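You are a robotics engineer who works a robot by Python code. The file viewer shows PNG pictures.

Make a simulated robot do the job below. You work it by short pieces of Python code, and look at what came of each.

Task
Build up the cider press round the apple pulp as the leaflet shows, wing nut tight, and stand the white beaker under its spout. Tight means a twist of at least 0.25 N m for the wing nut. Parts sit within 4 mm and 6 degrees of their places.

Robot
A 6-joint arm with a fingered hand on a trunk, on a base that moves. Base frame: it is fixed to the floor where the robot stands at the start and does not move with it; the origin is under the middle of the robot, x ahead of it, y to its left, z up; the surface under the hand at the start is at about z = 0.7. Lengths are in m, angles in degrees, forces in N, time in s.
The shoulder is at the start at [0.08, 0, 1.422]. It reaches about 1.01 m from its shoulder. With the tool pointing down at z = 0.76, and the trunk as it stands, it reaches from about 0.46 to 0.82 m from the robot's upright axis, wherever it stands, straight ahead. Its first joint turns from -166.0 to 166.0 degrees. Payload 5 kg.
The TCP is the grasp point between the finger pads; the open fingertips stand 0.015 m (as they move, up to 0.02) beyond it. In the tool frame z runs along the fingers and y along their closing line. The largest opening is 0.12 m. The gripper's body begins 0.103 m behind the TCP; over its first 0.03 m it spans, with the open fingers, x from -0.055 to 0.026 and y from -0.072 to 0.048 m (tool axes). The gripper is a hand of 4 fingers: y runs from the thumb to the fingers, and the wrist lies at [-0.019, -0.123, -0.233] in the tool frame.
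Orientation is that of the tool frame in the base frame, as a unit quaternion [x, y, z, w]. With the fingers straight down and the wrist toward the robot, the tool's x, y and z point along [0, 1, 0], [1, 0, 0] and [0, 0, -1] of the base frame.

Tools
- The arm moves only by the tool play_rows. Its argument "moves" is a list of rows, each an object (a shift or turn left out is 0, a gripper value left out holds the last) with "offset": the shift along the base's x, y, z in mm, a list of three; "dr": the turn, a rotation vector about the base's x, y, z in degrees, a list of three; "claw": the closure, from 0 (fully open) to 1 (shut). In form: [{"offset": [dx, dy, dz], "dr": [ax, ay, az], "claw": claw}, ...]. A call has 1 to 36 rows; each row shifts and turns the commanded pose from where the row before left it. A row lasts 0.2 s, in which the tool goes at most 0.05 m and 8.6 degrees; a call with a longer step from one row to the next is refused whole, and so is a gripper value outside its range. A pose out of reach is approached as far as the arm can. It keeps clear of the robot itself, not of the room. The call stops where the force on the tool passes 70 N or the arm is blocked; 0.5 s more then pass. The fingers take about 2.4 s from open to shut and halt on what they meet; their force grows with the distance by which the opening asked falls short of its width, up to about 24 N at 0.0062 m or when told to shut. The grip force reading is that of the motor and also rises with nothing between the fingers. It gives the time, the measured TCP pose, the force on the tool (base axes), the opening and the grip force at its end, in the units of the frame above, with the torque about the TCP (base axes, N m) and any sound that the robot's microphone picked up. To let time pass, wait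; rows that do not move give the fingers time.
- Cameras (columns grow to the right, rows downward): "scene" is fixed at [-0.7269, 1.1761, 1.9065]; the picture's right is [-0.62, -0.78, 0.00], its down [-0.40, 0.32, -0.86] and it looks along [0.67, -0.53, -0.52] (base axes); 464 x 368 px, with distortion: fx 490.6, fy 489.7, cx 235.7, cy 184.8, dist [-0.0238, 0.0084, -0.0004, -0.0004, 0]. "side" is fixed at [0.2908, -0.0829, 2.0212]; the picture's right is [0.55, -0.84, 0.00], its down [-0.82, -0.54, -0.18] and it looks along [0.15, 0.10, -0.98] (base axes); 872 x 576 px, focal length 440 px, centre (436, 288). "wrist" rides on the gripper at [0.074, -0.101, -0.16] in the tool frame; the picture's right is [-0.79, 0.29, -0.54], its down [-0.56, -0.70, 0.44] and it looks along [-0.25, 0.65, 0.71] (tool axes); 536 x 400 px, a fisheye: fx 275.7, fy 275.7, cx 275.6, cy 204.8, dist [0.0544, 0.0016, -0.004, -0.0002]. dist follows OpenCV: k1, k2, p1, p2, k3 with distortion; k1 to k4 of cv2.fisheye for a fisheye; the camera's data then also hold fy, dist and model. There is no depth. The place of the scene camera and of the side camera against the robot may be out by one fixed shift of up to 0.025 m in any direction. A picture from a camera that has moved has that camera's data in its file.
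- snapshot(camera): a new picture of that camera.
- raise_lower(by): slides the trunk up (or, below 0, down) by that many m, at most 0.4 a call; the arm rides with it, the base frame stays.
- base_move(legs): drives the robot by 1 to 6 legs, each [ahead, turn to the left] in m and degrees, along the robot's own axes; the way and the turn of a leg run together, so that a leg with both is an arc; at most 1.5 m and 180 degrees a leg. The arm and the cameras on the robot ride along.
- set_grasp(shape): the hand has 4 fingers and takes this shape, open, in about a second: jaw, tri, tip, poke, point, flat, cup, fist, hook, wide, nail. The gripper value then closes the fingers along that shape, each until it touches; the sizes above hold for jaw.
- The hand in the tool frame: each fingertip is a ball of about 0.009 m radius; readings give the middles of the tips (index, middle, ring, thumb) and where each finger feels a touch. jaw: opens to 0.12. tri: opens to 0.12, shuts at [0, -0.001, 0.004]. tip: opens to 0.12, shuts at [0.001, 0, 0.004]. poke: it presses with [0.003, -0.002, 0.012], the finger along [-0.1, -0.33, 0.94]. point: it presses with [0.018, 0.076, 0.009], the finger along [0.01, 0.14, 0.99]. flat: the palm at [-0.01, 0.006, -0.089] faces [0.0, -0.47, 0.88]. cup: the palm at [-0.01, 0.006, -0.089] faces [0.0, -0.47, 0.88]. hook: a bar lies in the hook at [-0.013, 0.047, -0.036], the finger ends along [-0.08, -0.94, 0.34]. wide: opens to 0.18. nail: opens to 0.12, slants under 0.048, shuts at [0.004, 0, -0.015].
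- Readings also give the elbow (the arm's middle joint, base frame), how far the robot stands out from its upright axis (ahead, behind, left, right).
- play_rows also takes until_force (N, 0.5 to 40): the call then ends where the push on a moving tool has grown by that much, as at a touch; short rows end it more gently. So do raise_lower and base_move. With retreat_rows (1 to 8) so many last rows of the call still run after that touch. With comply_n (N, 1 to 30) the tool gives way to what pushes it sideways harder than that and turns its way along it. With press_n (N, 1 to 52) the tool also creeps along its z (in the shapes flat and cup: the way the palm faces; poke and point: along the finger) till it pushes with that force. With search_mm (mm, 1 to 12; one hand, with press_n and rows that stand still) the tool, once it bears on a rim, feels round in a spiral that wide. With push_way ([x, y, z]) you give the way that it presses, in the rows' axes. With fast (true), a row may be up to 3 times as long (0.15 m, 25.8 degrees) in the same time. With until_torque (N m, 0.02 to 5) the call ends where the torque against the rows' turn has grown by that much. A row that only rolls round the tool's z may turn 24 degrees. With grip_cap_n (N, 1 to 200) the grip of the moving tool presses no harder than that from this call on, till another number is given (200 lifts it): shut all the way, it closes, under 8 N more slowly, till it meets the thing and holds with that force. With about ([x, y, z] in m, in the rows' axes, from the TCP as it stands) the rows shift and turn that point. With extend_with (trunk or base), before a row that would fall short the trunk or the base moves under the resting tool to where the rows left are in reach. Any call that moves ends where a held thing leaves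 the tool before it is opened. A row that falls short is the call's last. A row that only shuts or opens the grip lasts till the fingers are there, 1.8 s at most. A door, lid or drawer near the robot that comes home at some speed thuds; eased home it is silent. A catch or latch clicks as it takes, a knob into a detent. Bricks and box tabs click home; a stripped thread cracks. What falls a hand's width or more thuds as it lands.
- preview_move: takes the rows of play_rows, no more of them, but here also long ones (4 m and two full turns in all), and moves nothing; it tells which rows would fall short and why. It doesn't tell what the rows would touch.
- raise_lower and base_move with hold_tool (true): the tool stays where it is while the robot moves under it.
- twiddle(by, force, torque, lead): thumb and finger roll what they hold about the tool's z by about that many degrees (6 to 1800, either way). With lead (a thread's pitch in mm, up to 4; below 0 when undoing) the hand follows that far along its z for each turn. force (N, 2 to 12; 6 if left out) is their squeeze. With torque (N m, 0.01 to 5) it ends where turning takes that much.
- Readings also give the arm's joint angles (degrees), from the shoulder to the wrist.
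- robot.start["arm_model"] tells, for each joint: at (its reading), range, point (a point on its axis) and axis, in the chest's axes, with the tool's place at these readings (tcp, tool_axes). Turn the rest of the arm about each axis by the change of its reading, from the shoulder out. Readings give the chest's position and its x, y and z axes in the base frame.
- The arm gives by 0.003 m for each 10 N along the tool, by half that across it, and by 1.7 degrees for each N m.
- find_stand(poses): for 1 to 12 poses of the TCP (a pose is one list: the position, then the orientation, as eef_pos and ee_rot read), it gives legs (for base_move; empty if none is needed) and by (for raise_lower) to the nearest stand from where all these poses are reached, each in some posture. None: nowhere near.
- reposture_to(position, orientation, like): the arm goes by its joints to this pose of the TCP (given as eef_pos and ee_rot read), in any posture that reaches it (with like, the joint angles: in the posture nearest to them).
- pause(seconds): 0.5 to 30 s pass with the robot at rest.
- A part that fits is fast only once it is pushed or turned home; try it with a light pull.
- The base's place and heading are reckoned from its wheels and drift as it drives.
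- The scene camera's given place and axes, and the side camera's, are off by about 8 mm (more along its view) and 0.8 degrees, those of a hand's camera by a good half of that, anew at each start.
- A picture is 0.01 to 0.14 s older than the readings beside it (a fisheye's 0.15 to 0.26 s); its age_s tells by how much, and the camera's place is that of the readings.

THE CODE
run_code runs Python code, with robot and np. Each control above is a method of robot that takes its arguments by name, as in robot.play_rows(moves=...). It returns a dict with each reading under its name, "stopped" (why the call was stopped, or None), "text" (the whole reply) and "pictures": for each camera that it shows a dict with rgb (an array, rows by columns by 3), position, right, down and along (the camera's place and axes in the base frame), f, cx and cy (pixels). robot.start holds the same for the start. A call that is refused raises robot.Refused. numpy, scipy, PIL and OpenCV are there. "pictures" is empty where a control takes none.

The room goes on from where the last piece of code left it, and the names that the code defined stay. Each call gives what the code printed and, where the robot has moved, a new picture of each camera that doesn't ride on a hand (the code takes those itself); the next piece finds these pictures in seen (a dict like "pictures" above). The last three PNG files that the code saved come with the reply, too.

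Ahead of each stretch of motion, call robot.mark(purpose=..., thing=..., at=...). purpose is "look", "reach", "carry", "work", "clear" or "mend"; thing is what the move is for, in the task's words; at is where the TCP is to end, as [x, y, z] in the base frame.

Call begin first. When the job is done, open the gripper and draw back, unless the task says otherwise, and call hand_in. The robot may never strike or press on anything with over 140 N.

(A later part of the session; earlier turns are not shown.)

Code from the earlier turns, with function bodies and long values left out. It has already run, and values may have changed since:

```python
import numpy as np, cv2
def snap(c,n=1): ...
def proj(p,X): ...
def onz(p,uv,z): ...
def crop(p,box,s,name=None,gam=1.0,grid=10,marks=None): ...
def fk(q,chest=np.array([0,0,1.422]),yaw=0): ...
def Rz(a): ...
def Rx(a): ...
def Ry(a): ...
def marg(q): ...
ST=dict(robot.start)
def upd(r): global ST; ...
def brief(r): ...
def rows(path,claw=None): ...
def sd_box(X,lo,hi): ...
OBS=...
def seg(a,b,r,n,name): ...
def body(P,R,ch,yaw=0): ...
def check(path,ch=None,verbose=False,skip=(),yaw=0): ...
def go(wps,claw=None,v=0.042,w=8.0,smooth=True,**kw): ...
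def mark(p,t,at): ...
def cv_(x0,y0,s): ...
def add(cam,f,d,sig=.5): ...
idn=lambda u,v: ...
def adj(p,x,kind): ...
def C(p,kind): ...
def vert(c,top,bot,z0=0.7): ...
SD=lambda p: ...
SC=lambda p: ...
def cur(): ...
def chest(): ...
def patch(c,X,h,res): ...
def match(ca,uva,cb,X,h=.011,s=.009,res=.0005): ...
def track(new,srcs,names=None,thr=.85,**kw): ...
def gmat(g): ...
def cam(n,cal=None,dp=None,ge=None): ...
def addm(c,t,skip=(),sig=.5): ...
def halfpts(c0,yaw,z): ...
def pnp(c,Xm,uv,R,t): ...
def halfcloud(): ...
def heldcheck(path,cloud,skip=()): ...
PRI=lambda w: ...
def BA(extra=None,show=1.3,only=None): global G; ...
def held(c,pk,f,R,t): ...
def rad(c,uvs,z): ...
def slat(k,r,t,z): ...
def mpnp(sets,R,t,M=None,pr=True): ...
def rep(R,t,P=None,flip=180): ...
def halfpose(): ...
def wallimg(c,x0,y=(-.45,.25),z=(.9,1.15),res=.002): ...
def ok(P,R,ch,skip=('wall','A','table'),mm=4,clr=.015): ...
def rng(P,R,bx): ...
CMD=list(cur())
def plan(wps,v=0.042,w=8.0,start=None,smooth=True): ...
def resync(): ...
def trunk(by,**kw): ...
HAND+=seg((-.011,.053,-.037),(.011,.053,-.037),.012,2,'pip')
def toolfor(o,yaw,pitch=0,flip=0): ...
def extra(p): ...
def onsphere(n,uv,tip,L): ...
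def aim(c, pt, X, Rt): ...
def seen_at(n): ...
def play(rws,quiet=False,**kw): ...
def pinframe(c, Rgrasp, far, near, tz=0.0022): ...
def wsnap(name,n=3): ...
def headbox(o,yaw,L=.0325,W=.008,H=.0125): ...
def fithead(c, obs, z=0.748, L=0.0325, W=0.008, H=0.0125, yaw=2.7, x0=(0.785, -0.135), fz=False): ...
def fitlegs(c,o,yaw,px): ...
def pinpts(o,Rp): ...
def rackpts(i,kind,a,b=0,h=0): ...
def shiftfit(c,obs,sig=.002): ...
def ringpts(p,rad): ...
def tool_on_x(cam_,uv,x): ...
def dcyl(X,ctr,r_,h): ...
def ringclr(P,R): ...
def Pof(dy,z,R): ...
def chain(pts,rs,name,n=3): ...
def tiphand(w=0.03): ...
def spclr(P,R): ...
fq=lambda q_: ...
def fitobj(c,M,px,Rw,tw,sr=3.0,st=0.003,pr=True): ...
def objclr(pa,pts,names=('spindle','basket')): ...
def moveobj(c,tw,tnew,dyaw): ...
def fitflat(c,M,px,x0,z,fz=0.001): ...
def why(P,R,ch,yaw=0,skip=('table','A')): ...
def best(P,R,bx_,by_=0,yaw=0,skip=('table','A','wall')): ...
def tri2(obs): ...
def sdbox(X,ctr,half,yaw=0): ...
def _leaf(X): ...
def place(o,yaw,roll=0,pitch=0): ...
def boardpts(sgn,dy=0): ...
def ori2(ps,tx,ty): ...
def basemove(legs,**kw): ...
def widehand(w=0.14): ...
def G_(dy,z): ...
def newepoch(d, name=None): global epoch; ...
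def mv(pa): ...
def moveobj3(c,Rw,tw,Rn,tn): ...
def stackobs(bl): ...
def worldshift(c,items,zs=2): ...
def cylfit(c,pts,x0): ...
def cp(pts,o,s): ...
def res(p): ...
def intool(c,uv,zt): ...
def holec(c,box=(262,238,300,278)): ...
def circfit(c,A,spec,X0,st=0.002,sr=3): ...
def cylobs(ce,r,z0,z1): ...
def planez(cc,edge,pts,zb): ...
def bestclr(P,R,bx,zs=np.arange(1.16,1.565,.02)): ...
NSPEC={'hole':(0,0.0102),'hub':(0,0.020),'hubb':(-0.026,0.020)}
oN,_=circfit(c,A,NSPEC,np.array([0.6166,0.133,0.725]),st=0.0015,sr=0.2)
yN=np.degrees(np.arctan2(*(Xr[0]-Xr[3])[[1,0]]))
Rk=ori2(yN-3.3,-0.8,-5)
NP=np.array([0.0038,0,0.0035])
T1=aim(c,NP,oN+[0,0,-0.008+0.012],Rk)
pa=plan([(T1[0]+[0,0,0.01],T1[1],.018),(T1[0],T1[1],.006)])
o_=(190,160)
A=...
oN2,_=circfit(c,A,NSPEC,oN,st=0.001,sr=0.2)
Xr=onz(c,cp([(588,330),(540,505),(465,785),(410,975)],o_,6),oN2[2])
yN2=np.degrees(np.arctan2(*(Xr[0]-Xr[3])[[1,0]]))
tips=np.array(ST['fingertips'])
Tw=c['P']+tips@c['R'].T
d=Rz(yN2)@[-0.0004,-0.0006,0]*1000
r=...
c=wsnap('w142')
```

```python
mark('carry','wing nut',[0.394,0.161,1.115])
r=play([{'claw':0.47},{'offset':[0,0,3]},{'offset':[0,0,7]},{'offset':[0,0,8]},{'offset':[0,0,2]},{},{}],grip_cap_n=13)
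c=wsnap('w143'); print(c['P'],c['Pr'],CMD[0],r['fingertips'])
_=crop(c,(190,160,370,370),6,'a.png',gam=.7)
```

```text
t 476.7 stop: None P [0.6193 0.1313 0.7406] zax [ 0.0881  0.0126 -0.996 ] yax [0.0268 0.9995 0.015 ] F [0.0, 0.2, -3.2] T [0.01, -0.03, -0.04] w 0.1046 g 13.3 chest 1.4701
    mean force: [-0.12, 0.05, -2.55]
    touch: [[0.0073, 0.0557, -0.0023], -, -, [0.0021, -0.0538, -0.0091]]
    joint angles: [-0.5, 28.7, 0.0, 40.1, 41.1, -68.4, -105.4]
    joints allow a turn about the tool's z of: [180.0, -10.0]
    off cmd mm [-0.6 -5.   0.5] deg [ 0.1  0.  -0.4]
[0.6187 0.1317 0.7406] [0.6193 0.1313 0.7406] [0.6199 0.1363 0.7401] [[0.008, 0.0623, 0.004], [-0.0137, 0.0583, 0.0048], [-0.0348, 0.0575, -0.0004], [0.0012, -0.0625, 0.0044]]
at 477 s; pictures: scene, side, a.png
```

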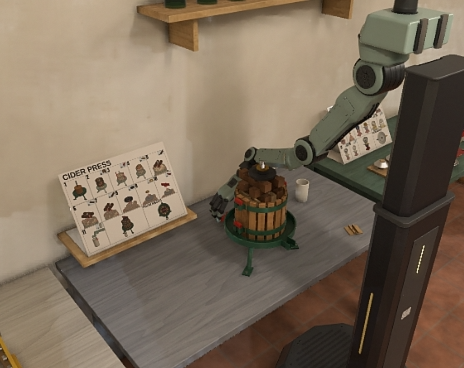

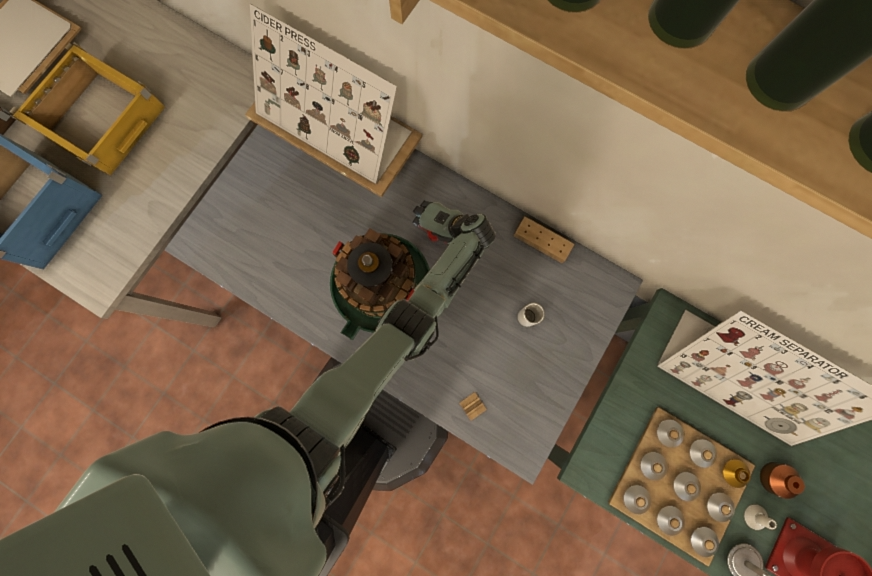

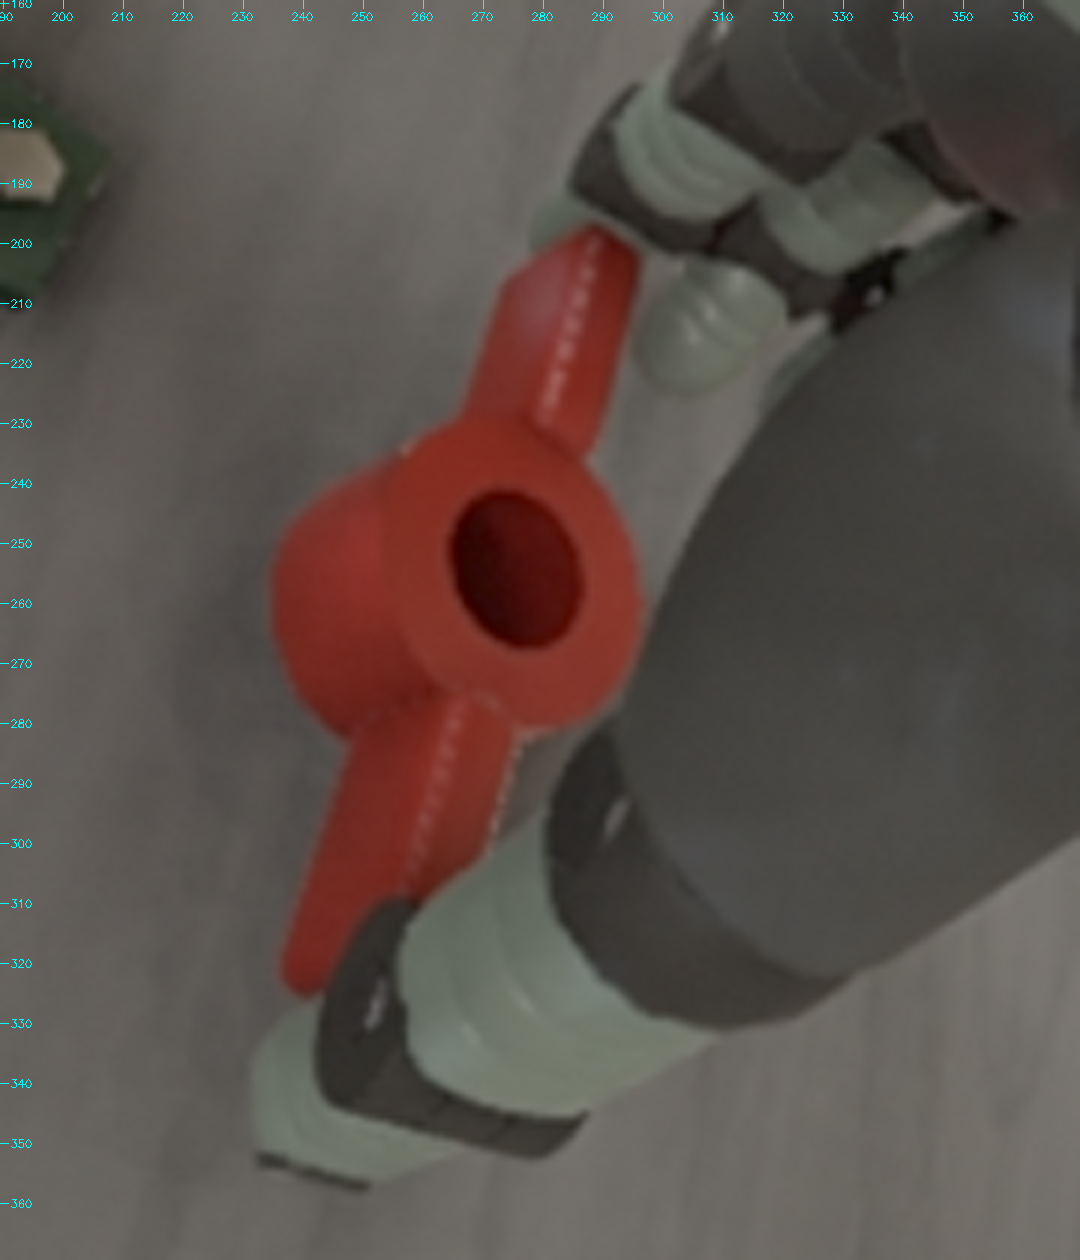

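```python
HAND[:]=widehand(0.075)
BKP=np.array([0.559,-0.236,0.76]); BKT=np.array([0.215,0.155,0.76])
def feas(P,R,bx,zs=np.arange(1.1,1.565,.04),names=('tray','basket','stack','table')):
    out=[]
    for z in zs:
        q,S=body(np.array(P),R,np.array([bx,0.003,z]))
        if q is None or marg(q)<8 or q[3]<24: continue
        e=fk(q,np.zeros(3))[2][3]
        if e[0]<0.02 and abs(e[1])<.2: continue
        X=np.array([s[0] for s in S]);rr=np.array([s[1] for s in S])
        if min((OBS[n](X)-rr).min() for n in names)<0.012: continue
        out.append(z)
    return '%.2f-%.2f'%(out[0],out[-1]) if out else '    --   '
for ty in (-45,45):
  for bx in (-0.15,-0.2):
    print('ty',ty,'bx',bx)
    for az in (-50,-25,0,25,50,75):
        R=ori2(az+(90 if ty<0 else -90),0,ty); print('   az',az,'pick',feas(BKP,R,bx),'place',feas(BKT,R,bx))
```

```text
ty -45 bx -0.15
   az -50 pick 1.14-1.50 place     --   
   az -25 pick 1.14-1.46 place     --   
   az 0 pick 1.10-1.34 place     --   
   az 25 pick     --    place     --   
   az 50 pick     --    place 1.34-1.42
   az 75 pick     --    place     --   
ty -45 bx -0.2
   az -50 pick 1.14-1.46 place     --   
   az -25 pick 1.10-1.42 place     --   
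   az 0 pick 1.10-1.30 place     --   
   az 25 pick 1.10-1.10 place 1.18-1.50
   az 50 pick     --    place 1.34-1.42
   az 75 pick     --    place     --   
ty 45 bx -0.15
   az -50 pick 1.22-1.30 place 1.50-1.50
   az -25 pick 1.14-1.42 place 1.50-1.54
   az 0 pick 1.18-1.46 place     --   
   az 25 pick 1.18-1.46 place 1.22-1.42
   az 50 pick 1.14-1.42 place     --   
   az 75 pick 1.10-1.34 place     --   
ty 45 bx -0.2
   az -50 pick 1.18-1.26 place     --   
   az -25 pick 1.10-1.38 place     --   
   az 0 pick 1.14-1.42 place 1.34-1.38
   az 25 pick 1.14-1.42 place 1.18-1.46
   az 50 pick 1.10-1.38 place     --   
   az 75 pick 1.10-1.26 place     --
at 477 s; pictures: none, as the robot has not moved
```

```python
HAND[:]=widehand(0.108)
P0,R0_=CMD[0].copy(),CMD[1].copy(); Rt=ori2(72,-0.8,-5)
pa=plan([(P0+[0,0,0.16],R0_),((0.588,0.158,1.053),Rt,.035)]); check(pa)
Pe=pa[-1][0]+[-0.19,0,0.085]; print(why(Pe,Rt,chest()+[-0.19,0,0.085]))
for ps in (72,40,0,-30,-40): q,S=body(np.array([0.394,0.161,1.113]),ori2(ps,-.8,-5),chest()+[-0.19,0,0.085]); print(ps,np.round(q),round(marg(q)))
pv=robot.preview_move(moves=rows(pa))['text']; print(pv[:40])
if 'every row' in pv:
    r=play(rows(pa))
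    if not r['stopped'] and r['grip_width']>0.1:
        r=trunk(0.085)
        if cur()[0][2]>1.13: r=basemove([[-0.19,0]])
    upd(robot.pause(seconds=0.5))
    c=wsnap('w144'); print(c['P'],c['Pr'],CMD[0],ST['fingertips'])
    _=crop(c,(150,170,350,380),6,'a.png',gam=.6)
    _=crop(SC(snap('scene',6)),(230,130,300,195),13,'b.png',gam=.7)
```

```text
rows 11 joint margin (np.float64(9.7), 11, array([  -4.,   20.,    0.,  109.,   34., -105.,  -53.])) elbow (np.float64(0.254), np.float64(0.01), 9) {'tray': (0.046, 'cam', 0), 'table': (0.027, 'index', 0), 'basket': (0.04, 'fore', 0), 'stack': (0.037, 'fore', 1)}
(10, 109, {})
72 [  -5.   18.    0.  107.   34. -102.  -55.] 13
40 [-11.  12.   0. 117.  14. -92. -26.] 23
0 [-23.  11.   0. 117. -18. -94.  14.] 21
-30 [ -29.   16.    0.  110.  -36. -105.   42.] 10
-40 [ -30.   19.    0.  106.  -40. -110.   50.] 5
every row is in reach
fingertips at the 
t 479.3 stop: None P [0.5889 0.1542 1.053 ] zax [ 0.0868 -0.0143 -0.9961] yax [0.317  0.9483 0.014 ] F [0.4, -0.5, -3.0] T [-0.02, -0.01, -0.01] w 0.1035 g 12.8 chest 1.4701
    touch: [[0.0084, 0.0552, -0.0017], -, -, [0.0005, -0.0549, -0.0083]]
    joint angles: [-4.3, 20.3, 0.0, 108.6, 34.1, -105.2, -53.1]
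    joints allow a turn about the tool's z of: [130.0, -20.0]
    off cmd mm [ 0.9 -3.8  0. ] deg [ 0.   0.  -0.6]
t 480.9 stop: None P [0.5875 0.1549 1.1376] zax [ 0.0848 -0.0139 -0.9963] yax [0.3151 0.9489 0.0136] F [0.1, 0.2, -3.0] T [0.01, -0.02, 0.04] w 0.1035 g 12.6 chest 1.554
    touch: [[0.0085, 0.055, -0.0015], -, -, [0.0003, -0.0551, -0.0087]]
    joint angles: [-4.3, 20.4, 0.0, 108.4, 34.1, -105.3, -53.1]
    off cmd mm [-0.5 -3.1 -0.4]
t 483.1 stop: None P [0.4061 0.1582 1.1378] zax [ 0.0851 -0.0116 -0.9963] yax [0.3091 0.9509 0.0153] F [0.3, 0.8, -2.3] T [0.01, -0.02, -0.01] w 0.1028 g 13.1 chest 1.5537
    touch: [[0.0083, 0.0546, -0.0019], -, -, [0.0018, -0.0548, -0.0093]]
    joint angles: [-4.3, 20.4, 0.0, 108.6, 34.2, -105.4, -53.0]
    base [-0.1809, 0.0021, 0.1] chest [-0.1797  0.0062  1.5537]
[0.4047 0.1607 1.1384] [0.4049 0.1587 1.1376] [0.4066 0.1612 1.1382] [[0.0078, 0.0609, 0.005], [-0.0137, 0.0583, 0.0048], [-0.0348, 0.0575, -0.0004], [0.0001, -0.0627, 0.0034]]
at 484 s; pictures: scene, side, a.png, b.png
```

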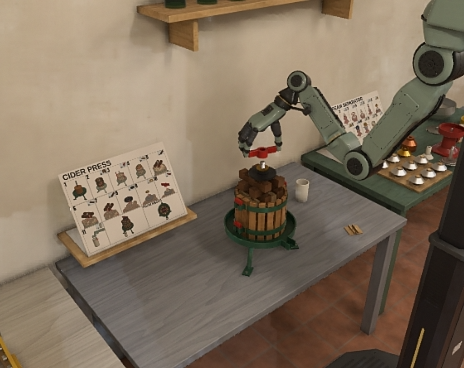

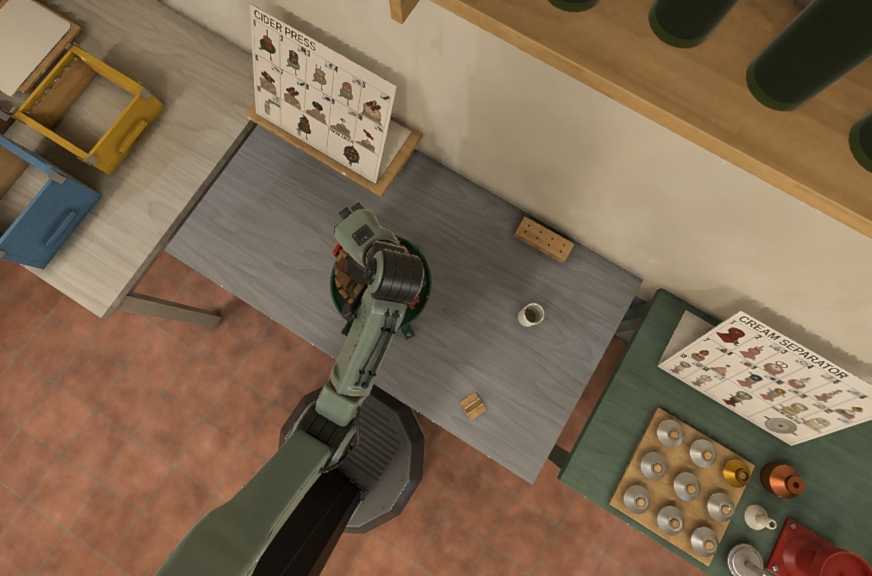

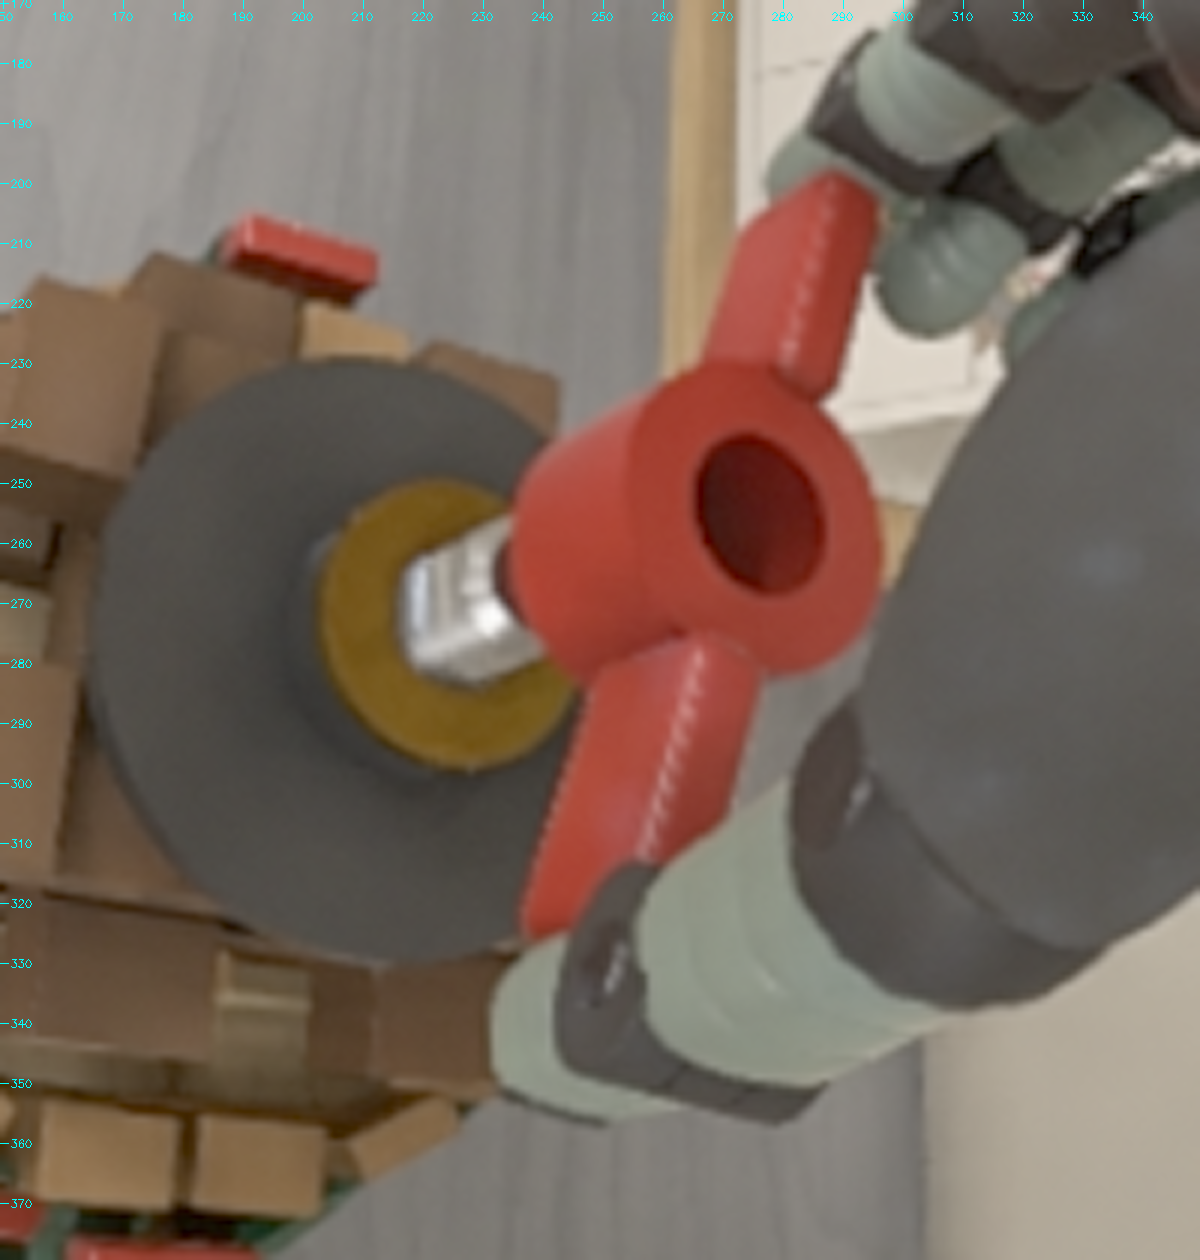

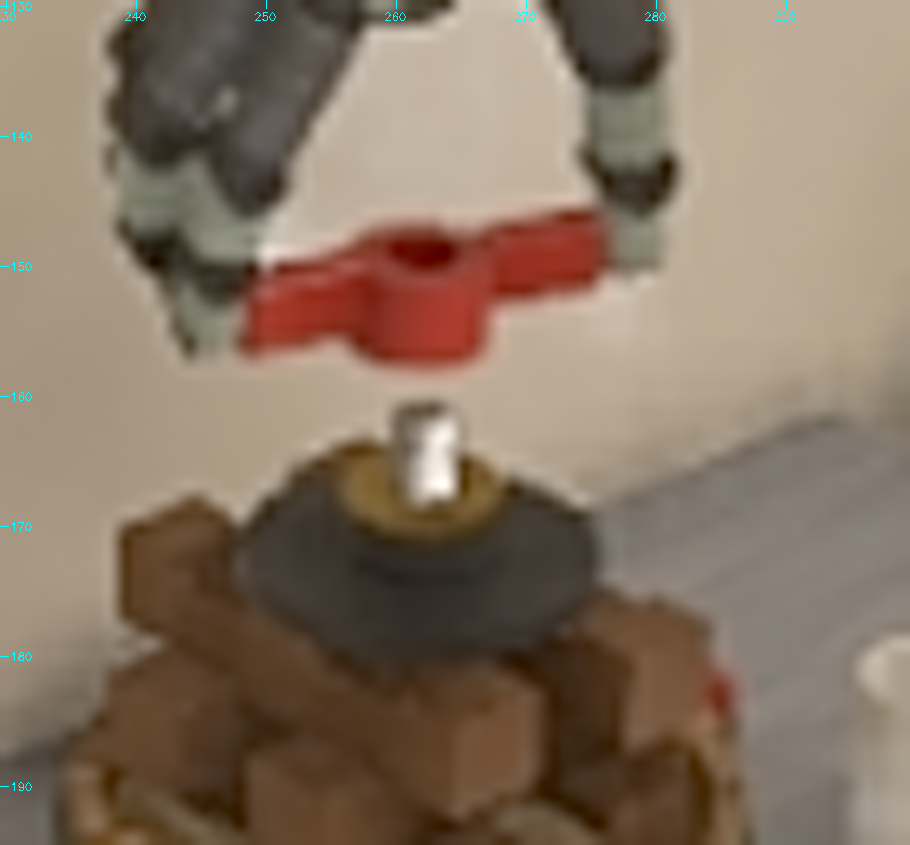

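```python
o_=(150,170)
A={'hole':cp([(695,500),(748,432),(826,525),(775,596),(712,448),(800,455),(718,562),(815,570)],o_,6),'hub':cp([(715,362),(650,395),(625,470),(640,570),(835,415),(884,540),(855,635),(780,675)],o_,6),'hubb':cp([(510,540),(522,475),(530,625),(585,680)],o_,6)}
# the same points as they were on the table, level, give the fit's own bias
c142=seen_at('w142'); o2=(190,160)
A0={'hole':cp([(447,570),(505,503),(581,595),(530,666),(463,520),(555,525),(472,632),(570,640)],o2,6),'hub':cp([(470,430),(400,465),(377,550),(395,645),(595,490),(641,610),(612,710),(535,752)],o2,6),'hubb':cp([(265,615),(280,545),(285,700),(340,757)],o2,6)}
oN0,RN0=circfit(c142,A0,NSPEC,np.array([0.6156,0.1326,0.7266]),st=0.0005,sr=10); t0=c142['R'].T@(oN0-c142['P']); print(t0)
oN,RN=circfit(c,A,NSPEC,c['P']+c['R']@t0,st=0.0007,sr=10); print(c['R'].T@(oN-c['P']))
B={'out':cp([(440,481),(375,497),(330,560),(326,620),(355,700),(420,755),(480,765),(545,735),(500,497)],o_,6),'sp':cp([(415,562),(402,610),(420,660),(470,685)],o_,6),'top':cp([(493,575),(505,545),(505,610)],o_,6),
'rim':cp([(200,402),(350,355),(480,385),(125,520)],o_,6),'rimb':cp([(87,660),(130,820),(250,925),(400,965)],o_,6)}
TSPEC={'out':(0,0.022),'sp':(0,0.0095),'top':(0.024,0.0068),'rim':(-0.0195,0.05),'rimb':(-0.026,0.05)}
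oH,RH=circfit(c,B,TSPEC,np.array([0.395,0.160,1.0745]),st=0.002,sr=0.2)
print('nut bottom',oN+RN@[0,0,-0.026],'spindle top',oH+[0,0,0.024])
sc=SC(snap('scene',6)); print(proj(sc,[oN,oN+RN@[0,0,-0.026],oH+[0,0,0.024],oH]))
```

```text
circ [0.615  0.131  0.7264] tilt [1.2 0.7] [-0.  -0.1 -0.2 -0.  -0.   0.5 -0.4 -0.3 -0.5  0.4 -0.1  0.2 -0.4 -0.1 -0.1  0.5 -0.2 -0.1  0.2 -0.4]
[ 0.004  -0.0011 -0.0057]
circ [0.4014 0.1626 1.143 ] tilt [2.9 1.4] [-0.2 -0.1  0.   0.1 -0.1  0.4 -0.4 -0.  -0.7  0.3  0.1  0.3 -0.5 -0.  -0.3 -0.2 -0.1  0.   0.2 -0.5]
[ 0.0034  0.0009 -0.005 ]
circ [0.3954 0.1634 1.0754] tilt [-0.  -0.1] [-0.1  0.3  0.  -0.4 -0.3 -0.   0.1  0.1  0.1  1.3 -0.2 -0.2  0.5  0.3  0.2  0.2  0.3 -0.3  0.3 -1.3 -0.2  1.3 -0.1  0.1]
nut bottom [0.4007 0.1639 1.1171] spindle top [0.3954 0.1634 1.0994]
[[261.0264 148.8471]
 [260.5981 155.6734]
 [261.5415 160.6643]
 [261.2965 166.6748]]
at 484 s; pictures: none, as the robot has not moved
```

```python
nb=np.array([0.4009,0.1636,1.117])
T1=moveobj3(c,np.eye(3),nb,Ry(-0.4)@Rx(-1.3),np.array([0.3954,0.1634,1.103]))
rw=rows(plan([T1],v=0.006,smooth=False))+[{'offset':[0,0,-1.5]} for _ in range(10)]
r=play(rw,until_force=3.0)
r=upd(robot.pause(seconds=0.5)); brief(r)
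c=wsnap('w145'); print(c['P'],c['Pr'],CMD[0],ST['fingertips'])
_=crop(c,(170,160,370,370),6,'a.png',gam=.6)
_=crop(SC(snap('scene',6)),(230,130,300,195),13,'b.png',gam=.7)
```

```text
t 485.7 stop: stopped in row 8: the force on the tool changed by as much as was asked; the commanded pose now lies on the row's line, as far along as the tool got P [0.3985 0.1597 1.1185] zax [ 0.0924 -0.0291 -0.9953] yax [0.3116 0.9502 0.0012] F [0.8, 1.1, -4.4] T [-0.06, -0.04, -0.02] w 0.1046 g 13.0 chest 1.5551
    touch: [[0.0077, 0.055, -0.0013], -, -, [0.0022, -0.0551, -0.0074]]
    joint angles: [-4.9, 18.3, 0.0, 108.4, 32.5, -103.4, -54.5]
    joints allow a turn about the tool's z of: [130.0, -20.0]
    stopped in row 8: the force on the tool changed by as much as was asked; the commanded pose now lies on the row's line, as far along as the tool got
    off cmd mm [0. 0. 0.] deg [0. 0. 0.]
t 486.2 stop: None P [0.3985 0.1597 1.1185] zax [ 0.0924 -0.0291 -0.9953] yax [0.3116 0.9502 0.0012] F [0.9, 1.8, -3.3] T [-0.08, -0.01, -0.01] w 0.1046 g 13.3 chest 1.5551
    mean force: [0.66, 1.71, -4.05]
    touch: [[0.0079, 0.055, -0.0008], -, -, [0.0018, -0.0541, -0.0079]]
    joint angles: [-5.0, 18.3, 0.0, 108.4, 32.5, -103.4, -54.5]
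[0.3989 0.1607 1.118 ] [0.3985 0.1597 1.1185] [0.3985 0.1597 1.1185] [[0.0071, 0.0614, 0.0037], [-0.0137, 0.0583, 0.0048], [-0.0348, 0.0575, -0.0004], [0.0009, -0.0641, 0.0038]]
at 486 s; pictures: scene, side, a.png, b.png
```

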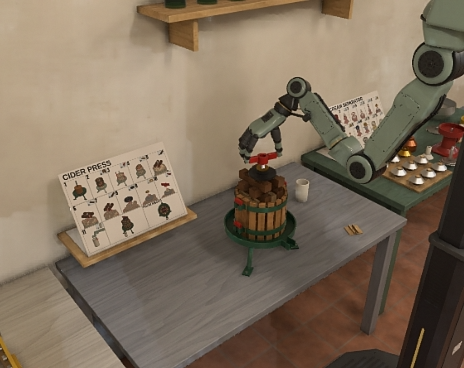

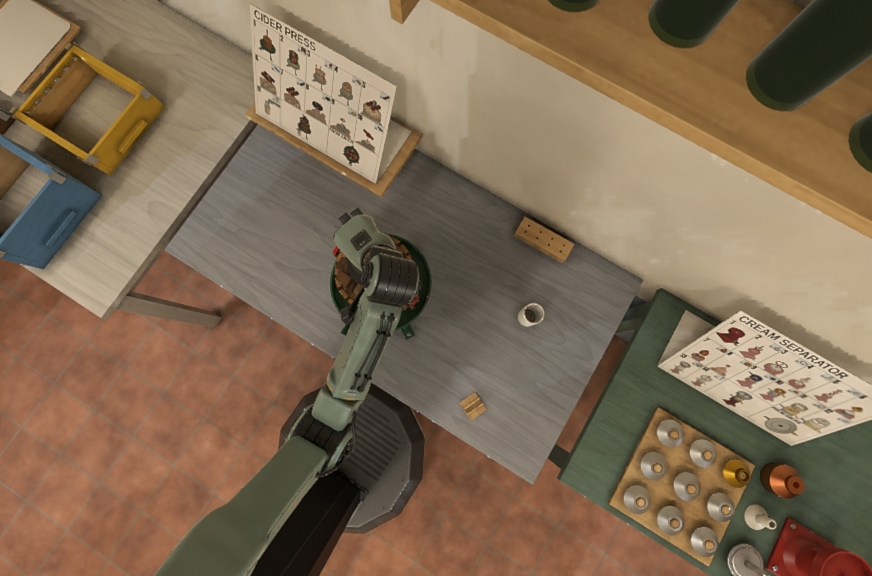

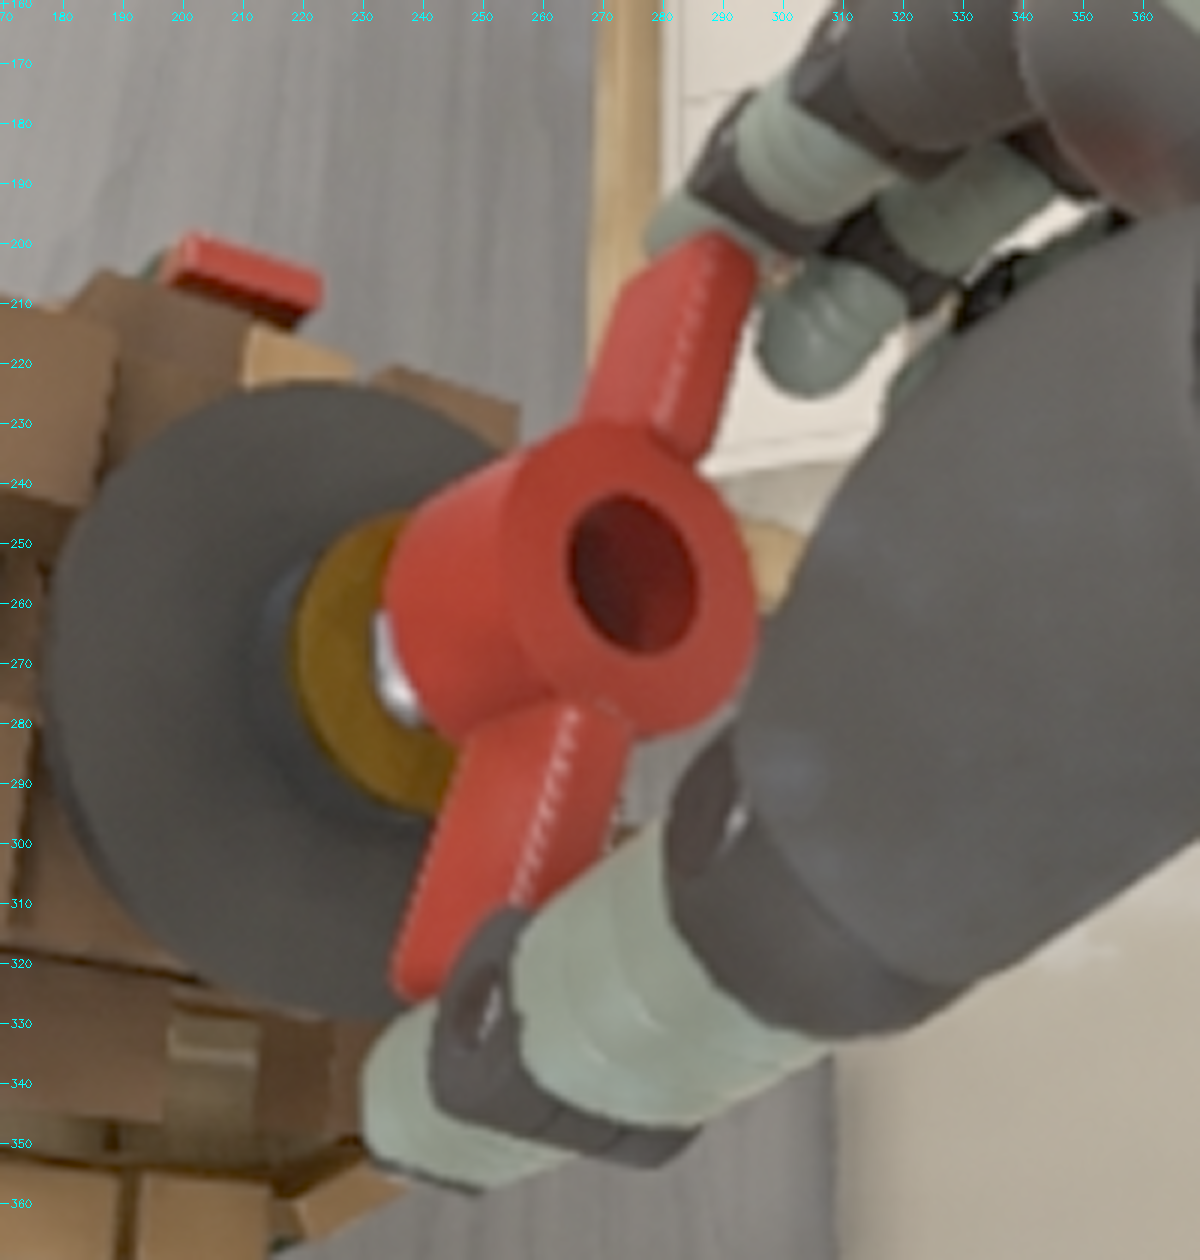

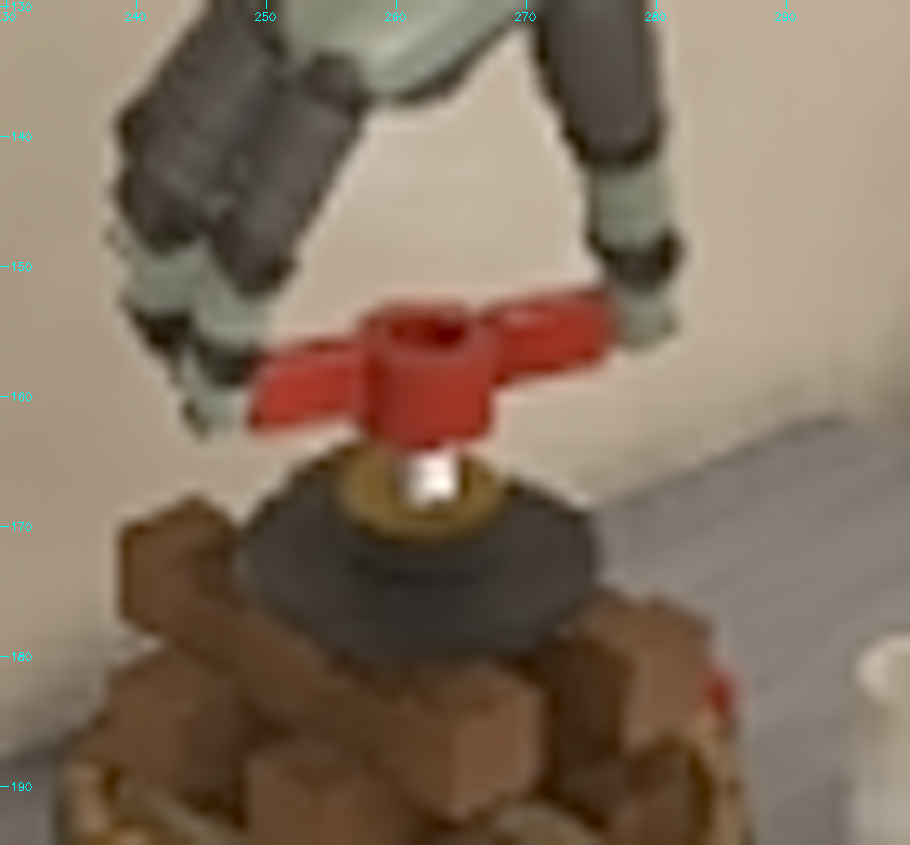

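```python
ab=c['R']@np.array([0.0036,0.0005,-0.005]); ab[2]=0; print(ab)
rw=[{'offset':[0.4,1.0,-0.5],'dr':[0,0,-3]}]+[{'offset':[0,0,0],'dr':[0,0,-7]} for _ in range(14)]+[{'dr':[0,0,-2]}]
print(robot.preview_move(moves=rw)['text'][:80])
mark('work','wing nut',CMD[0])
r=upd(robot.play_rows(moves=rw,about=[float(a) for a in ab],press_n=3,push_way=[0,0,-1],until_torque=0.2)); print(r['text'][:900]); resync()
r=upd(robot.pause(seconds=0.5)); brief(r)
c=wsnap('w146'); print(c['P'],c['Pr'],CMD[0],ST['fingertips'])
_=crop(c,(170,160,370,370),6,'a.png',gam=.6)
_=crop(SC(snap('scene',6)),(230,130,300,195),13,'b.png',gam=.7)
```

```text
[-0.0037  0.0018  0.    ]
every row is in reach
fingertips at the last pose, as now bent (base frame): [[0
t: 489.8
eef_pos: [0.3928, 0.157, 1.1169]
ee_rot: [0.869, 0.493, -0.041, 0.023]
ft_force: [-2.2, -2.1, -0.6]
wrist_torque: [0.05, 0.09, 0.03]
grip_width: 0.1047
grasp_force: 12.9
shape: wide
fingertips: [[0.0071, 0.0611, 0.0042], [-0.0137, 0.0583, 0.0048], [-0.0348, 0.0575, -0.0004], [-0.001, -0.0638, 0.0043]]
touch: [[0.0069, 0.0554, 0.0005], -, -, [0.0012, -0.0544, -0.0086]]
joint angles: [-29.5, 16.5, 0.0, 110.8, -35.9, -107.3, 41.4]
elbow: [0.0313, 0.0745, 1.1745]
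joints allow a turn about the tool's z of: [20.0, -110.0]
trunk travel left (down, up): [-0.833, 0.007]
robot x, y, heading: [-0.1808, 0.0021, 0.1]
stands out: [0.65, 0.296, 0.338, 0.338]
chest position: [-0.1807, 0.0011, 1.5535]
chest axes: [[1.0, 0.0011, 0.0002], [-0.0011, 1.0, 0.0002], [-0.0002, -0.0002, 1.0]]
t 490.3 stop: None P [0.3921 0.159  1.1169] zax [-0.0498 -0.0785 -0.9957] yax [ 0.8565 -0.5161 -0.0022] F [-2.8, -2.0, -0.5] T [0.03, 0.06, 0.03] w 0.1047 g 13.0 chest 1.5535
    mean force: [-2.21, -2.2, -0.53]
    touch: [[0.0069, 0.0551, -0.0005], -, -, [0.0015, -0.0548, -0.0075]]
    joint angles: [-29.4, 16.6, 0.0, 110.8, -35.9, -107.4, 41.3]
[0.3918 0.159  1.1176] [0.3921 0.159  1.1169] [0.3921 0.1591 1.1169] [[0.0071, 0.0611, 0.0042], [-0.0137, 0.0583, 0.0048], [-0.0348, 0.0575, -0.0004], [0.0002, -0.0641, 0.0039]]
at 490 s; pictures: scene, side, a.png, b.png
```

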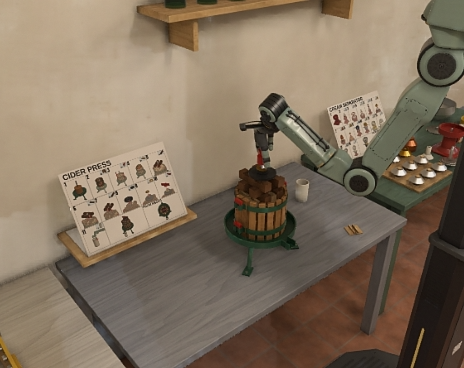

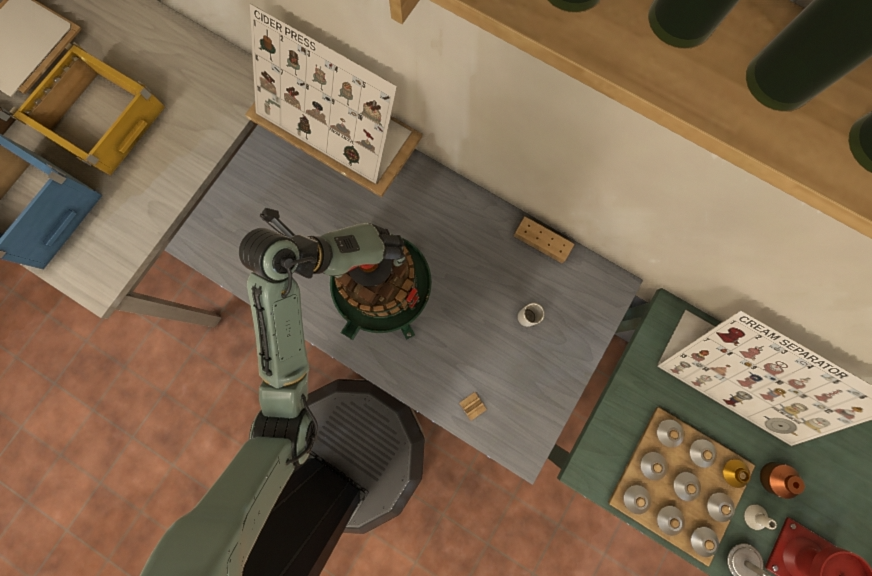

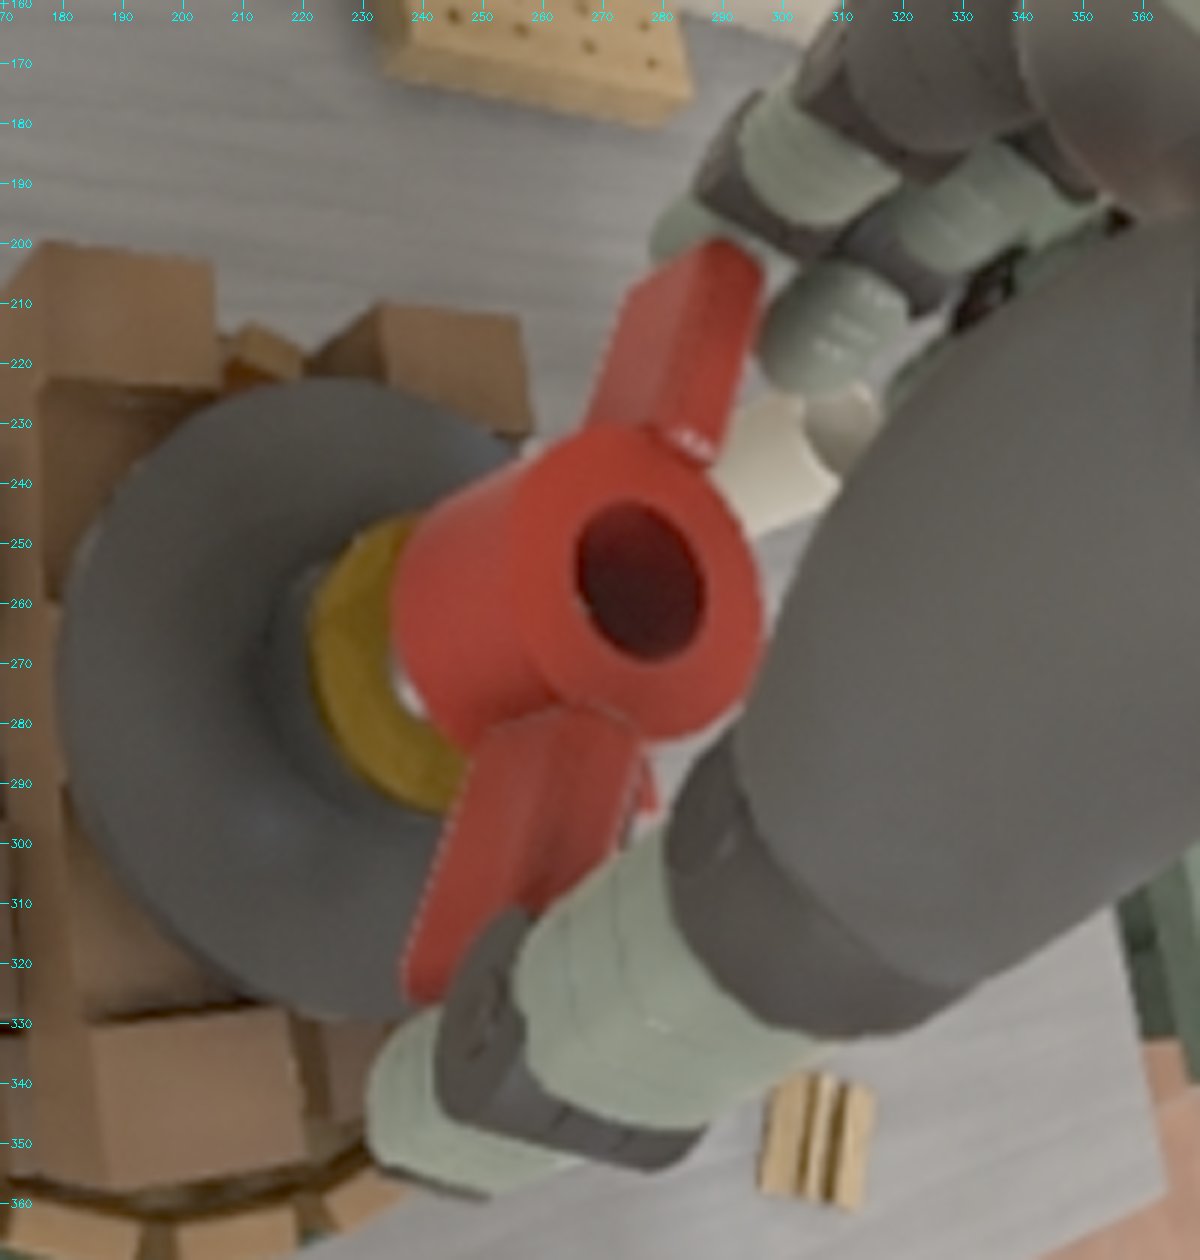

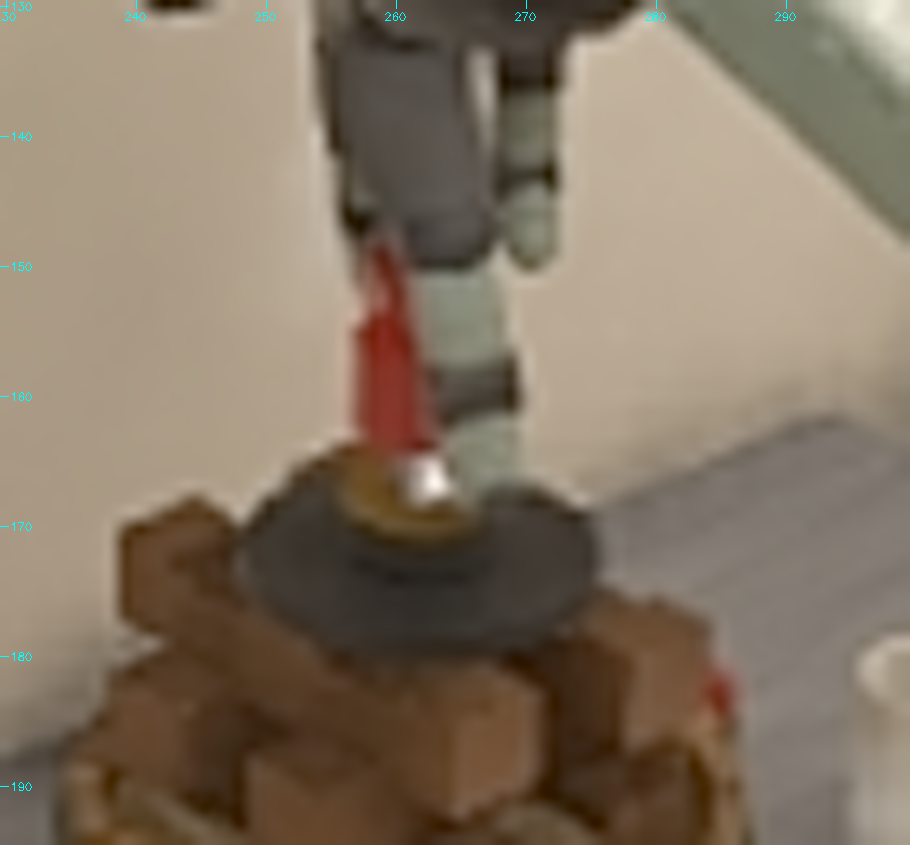

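```python
r=play([{'offset':[-1.2,-1.2,0.8]}]+[{'offset':[0,0,0.9]} for _ in range(4)]+[{},{}],until_force=5.5)
c=wsnap('w147'); print(c['P'],c['Pr'],CMD[0],ST['fingertips'])
_=crop(c,(170,160,370,370),6,'a.png',gam=.6)
```

```text
t 491.8 stop: stopped in row 5: the force on the tool changed by as much as was asked; the commanded pose now lies on the row's line, as far along as the tool got P [0.3918 0.1587 1.1169] zax [-0.0468 -0.0838 -0.9954] yax [ 0.8581 -0.5135  0.0029] F [-1.6, -1.8, -3.9] T [-0.07, -0.09, 0.01] w 0.1034 g 13.2 chest 1.5546
    touch: [[0.0073, 0.0555, 0.0001], -, -, [0.0005, -0.0552, -0.0083]]
    joint angles: [-29.5, 16.4, 0.0, 111.0, -36.0, -107.3, 41.2]
    joints allow a turn about the tool's z of: [10.0, -110.0]
    stopped in row 5: the force on the tool changed by as much as was asked; the commanded pose now lies on the row's line, as far along as the tool got
    off cmd mm [0. 0. 0.] deg [0. 0. 0.]
[0.3908 0.1589 1.1168] [0.3918 0.1587 1.1169] [0.3918 0.1587 1.1169] [[0.0071, 0.0611, 0.0042], [-0.0137, 0.0583, 0.0048], [-0.0348, 0.0575, -0.0004], [0.0005, -0.0635, 0.004]]
at 492 s; pictures: scene, side, a.png
```

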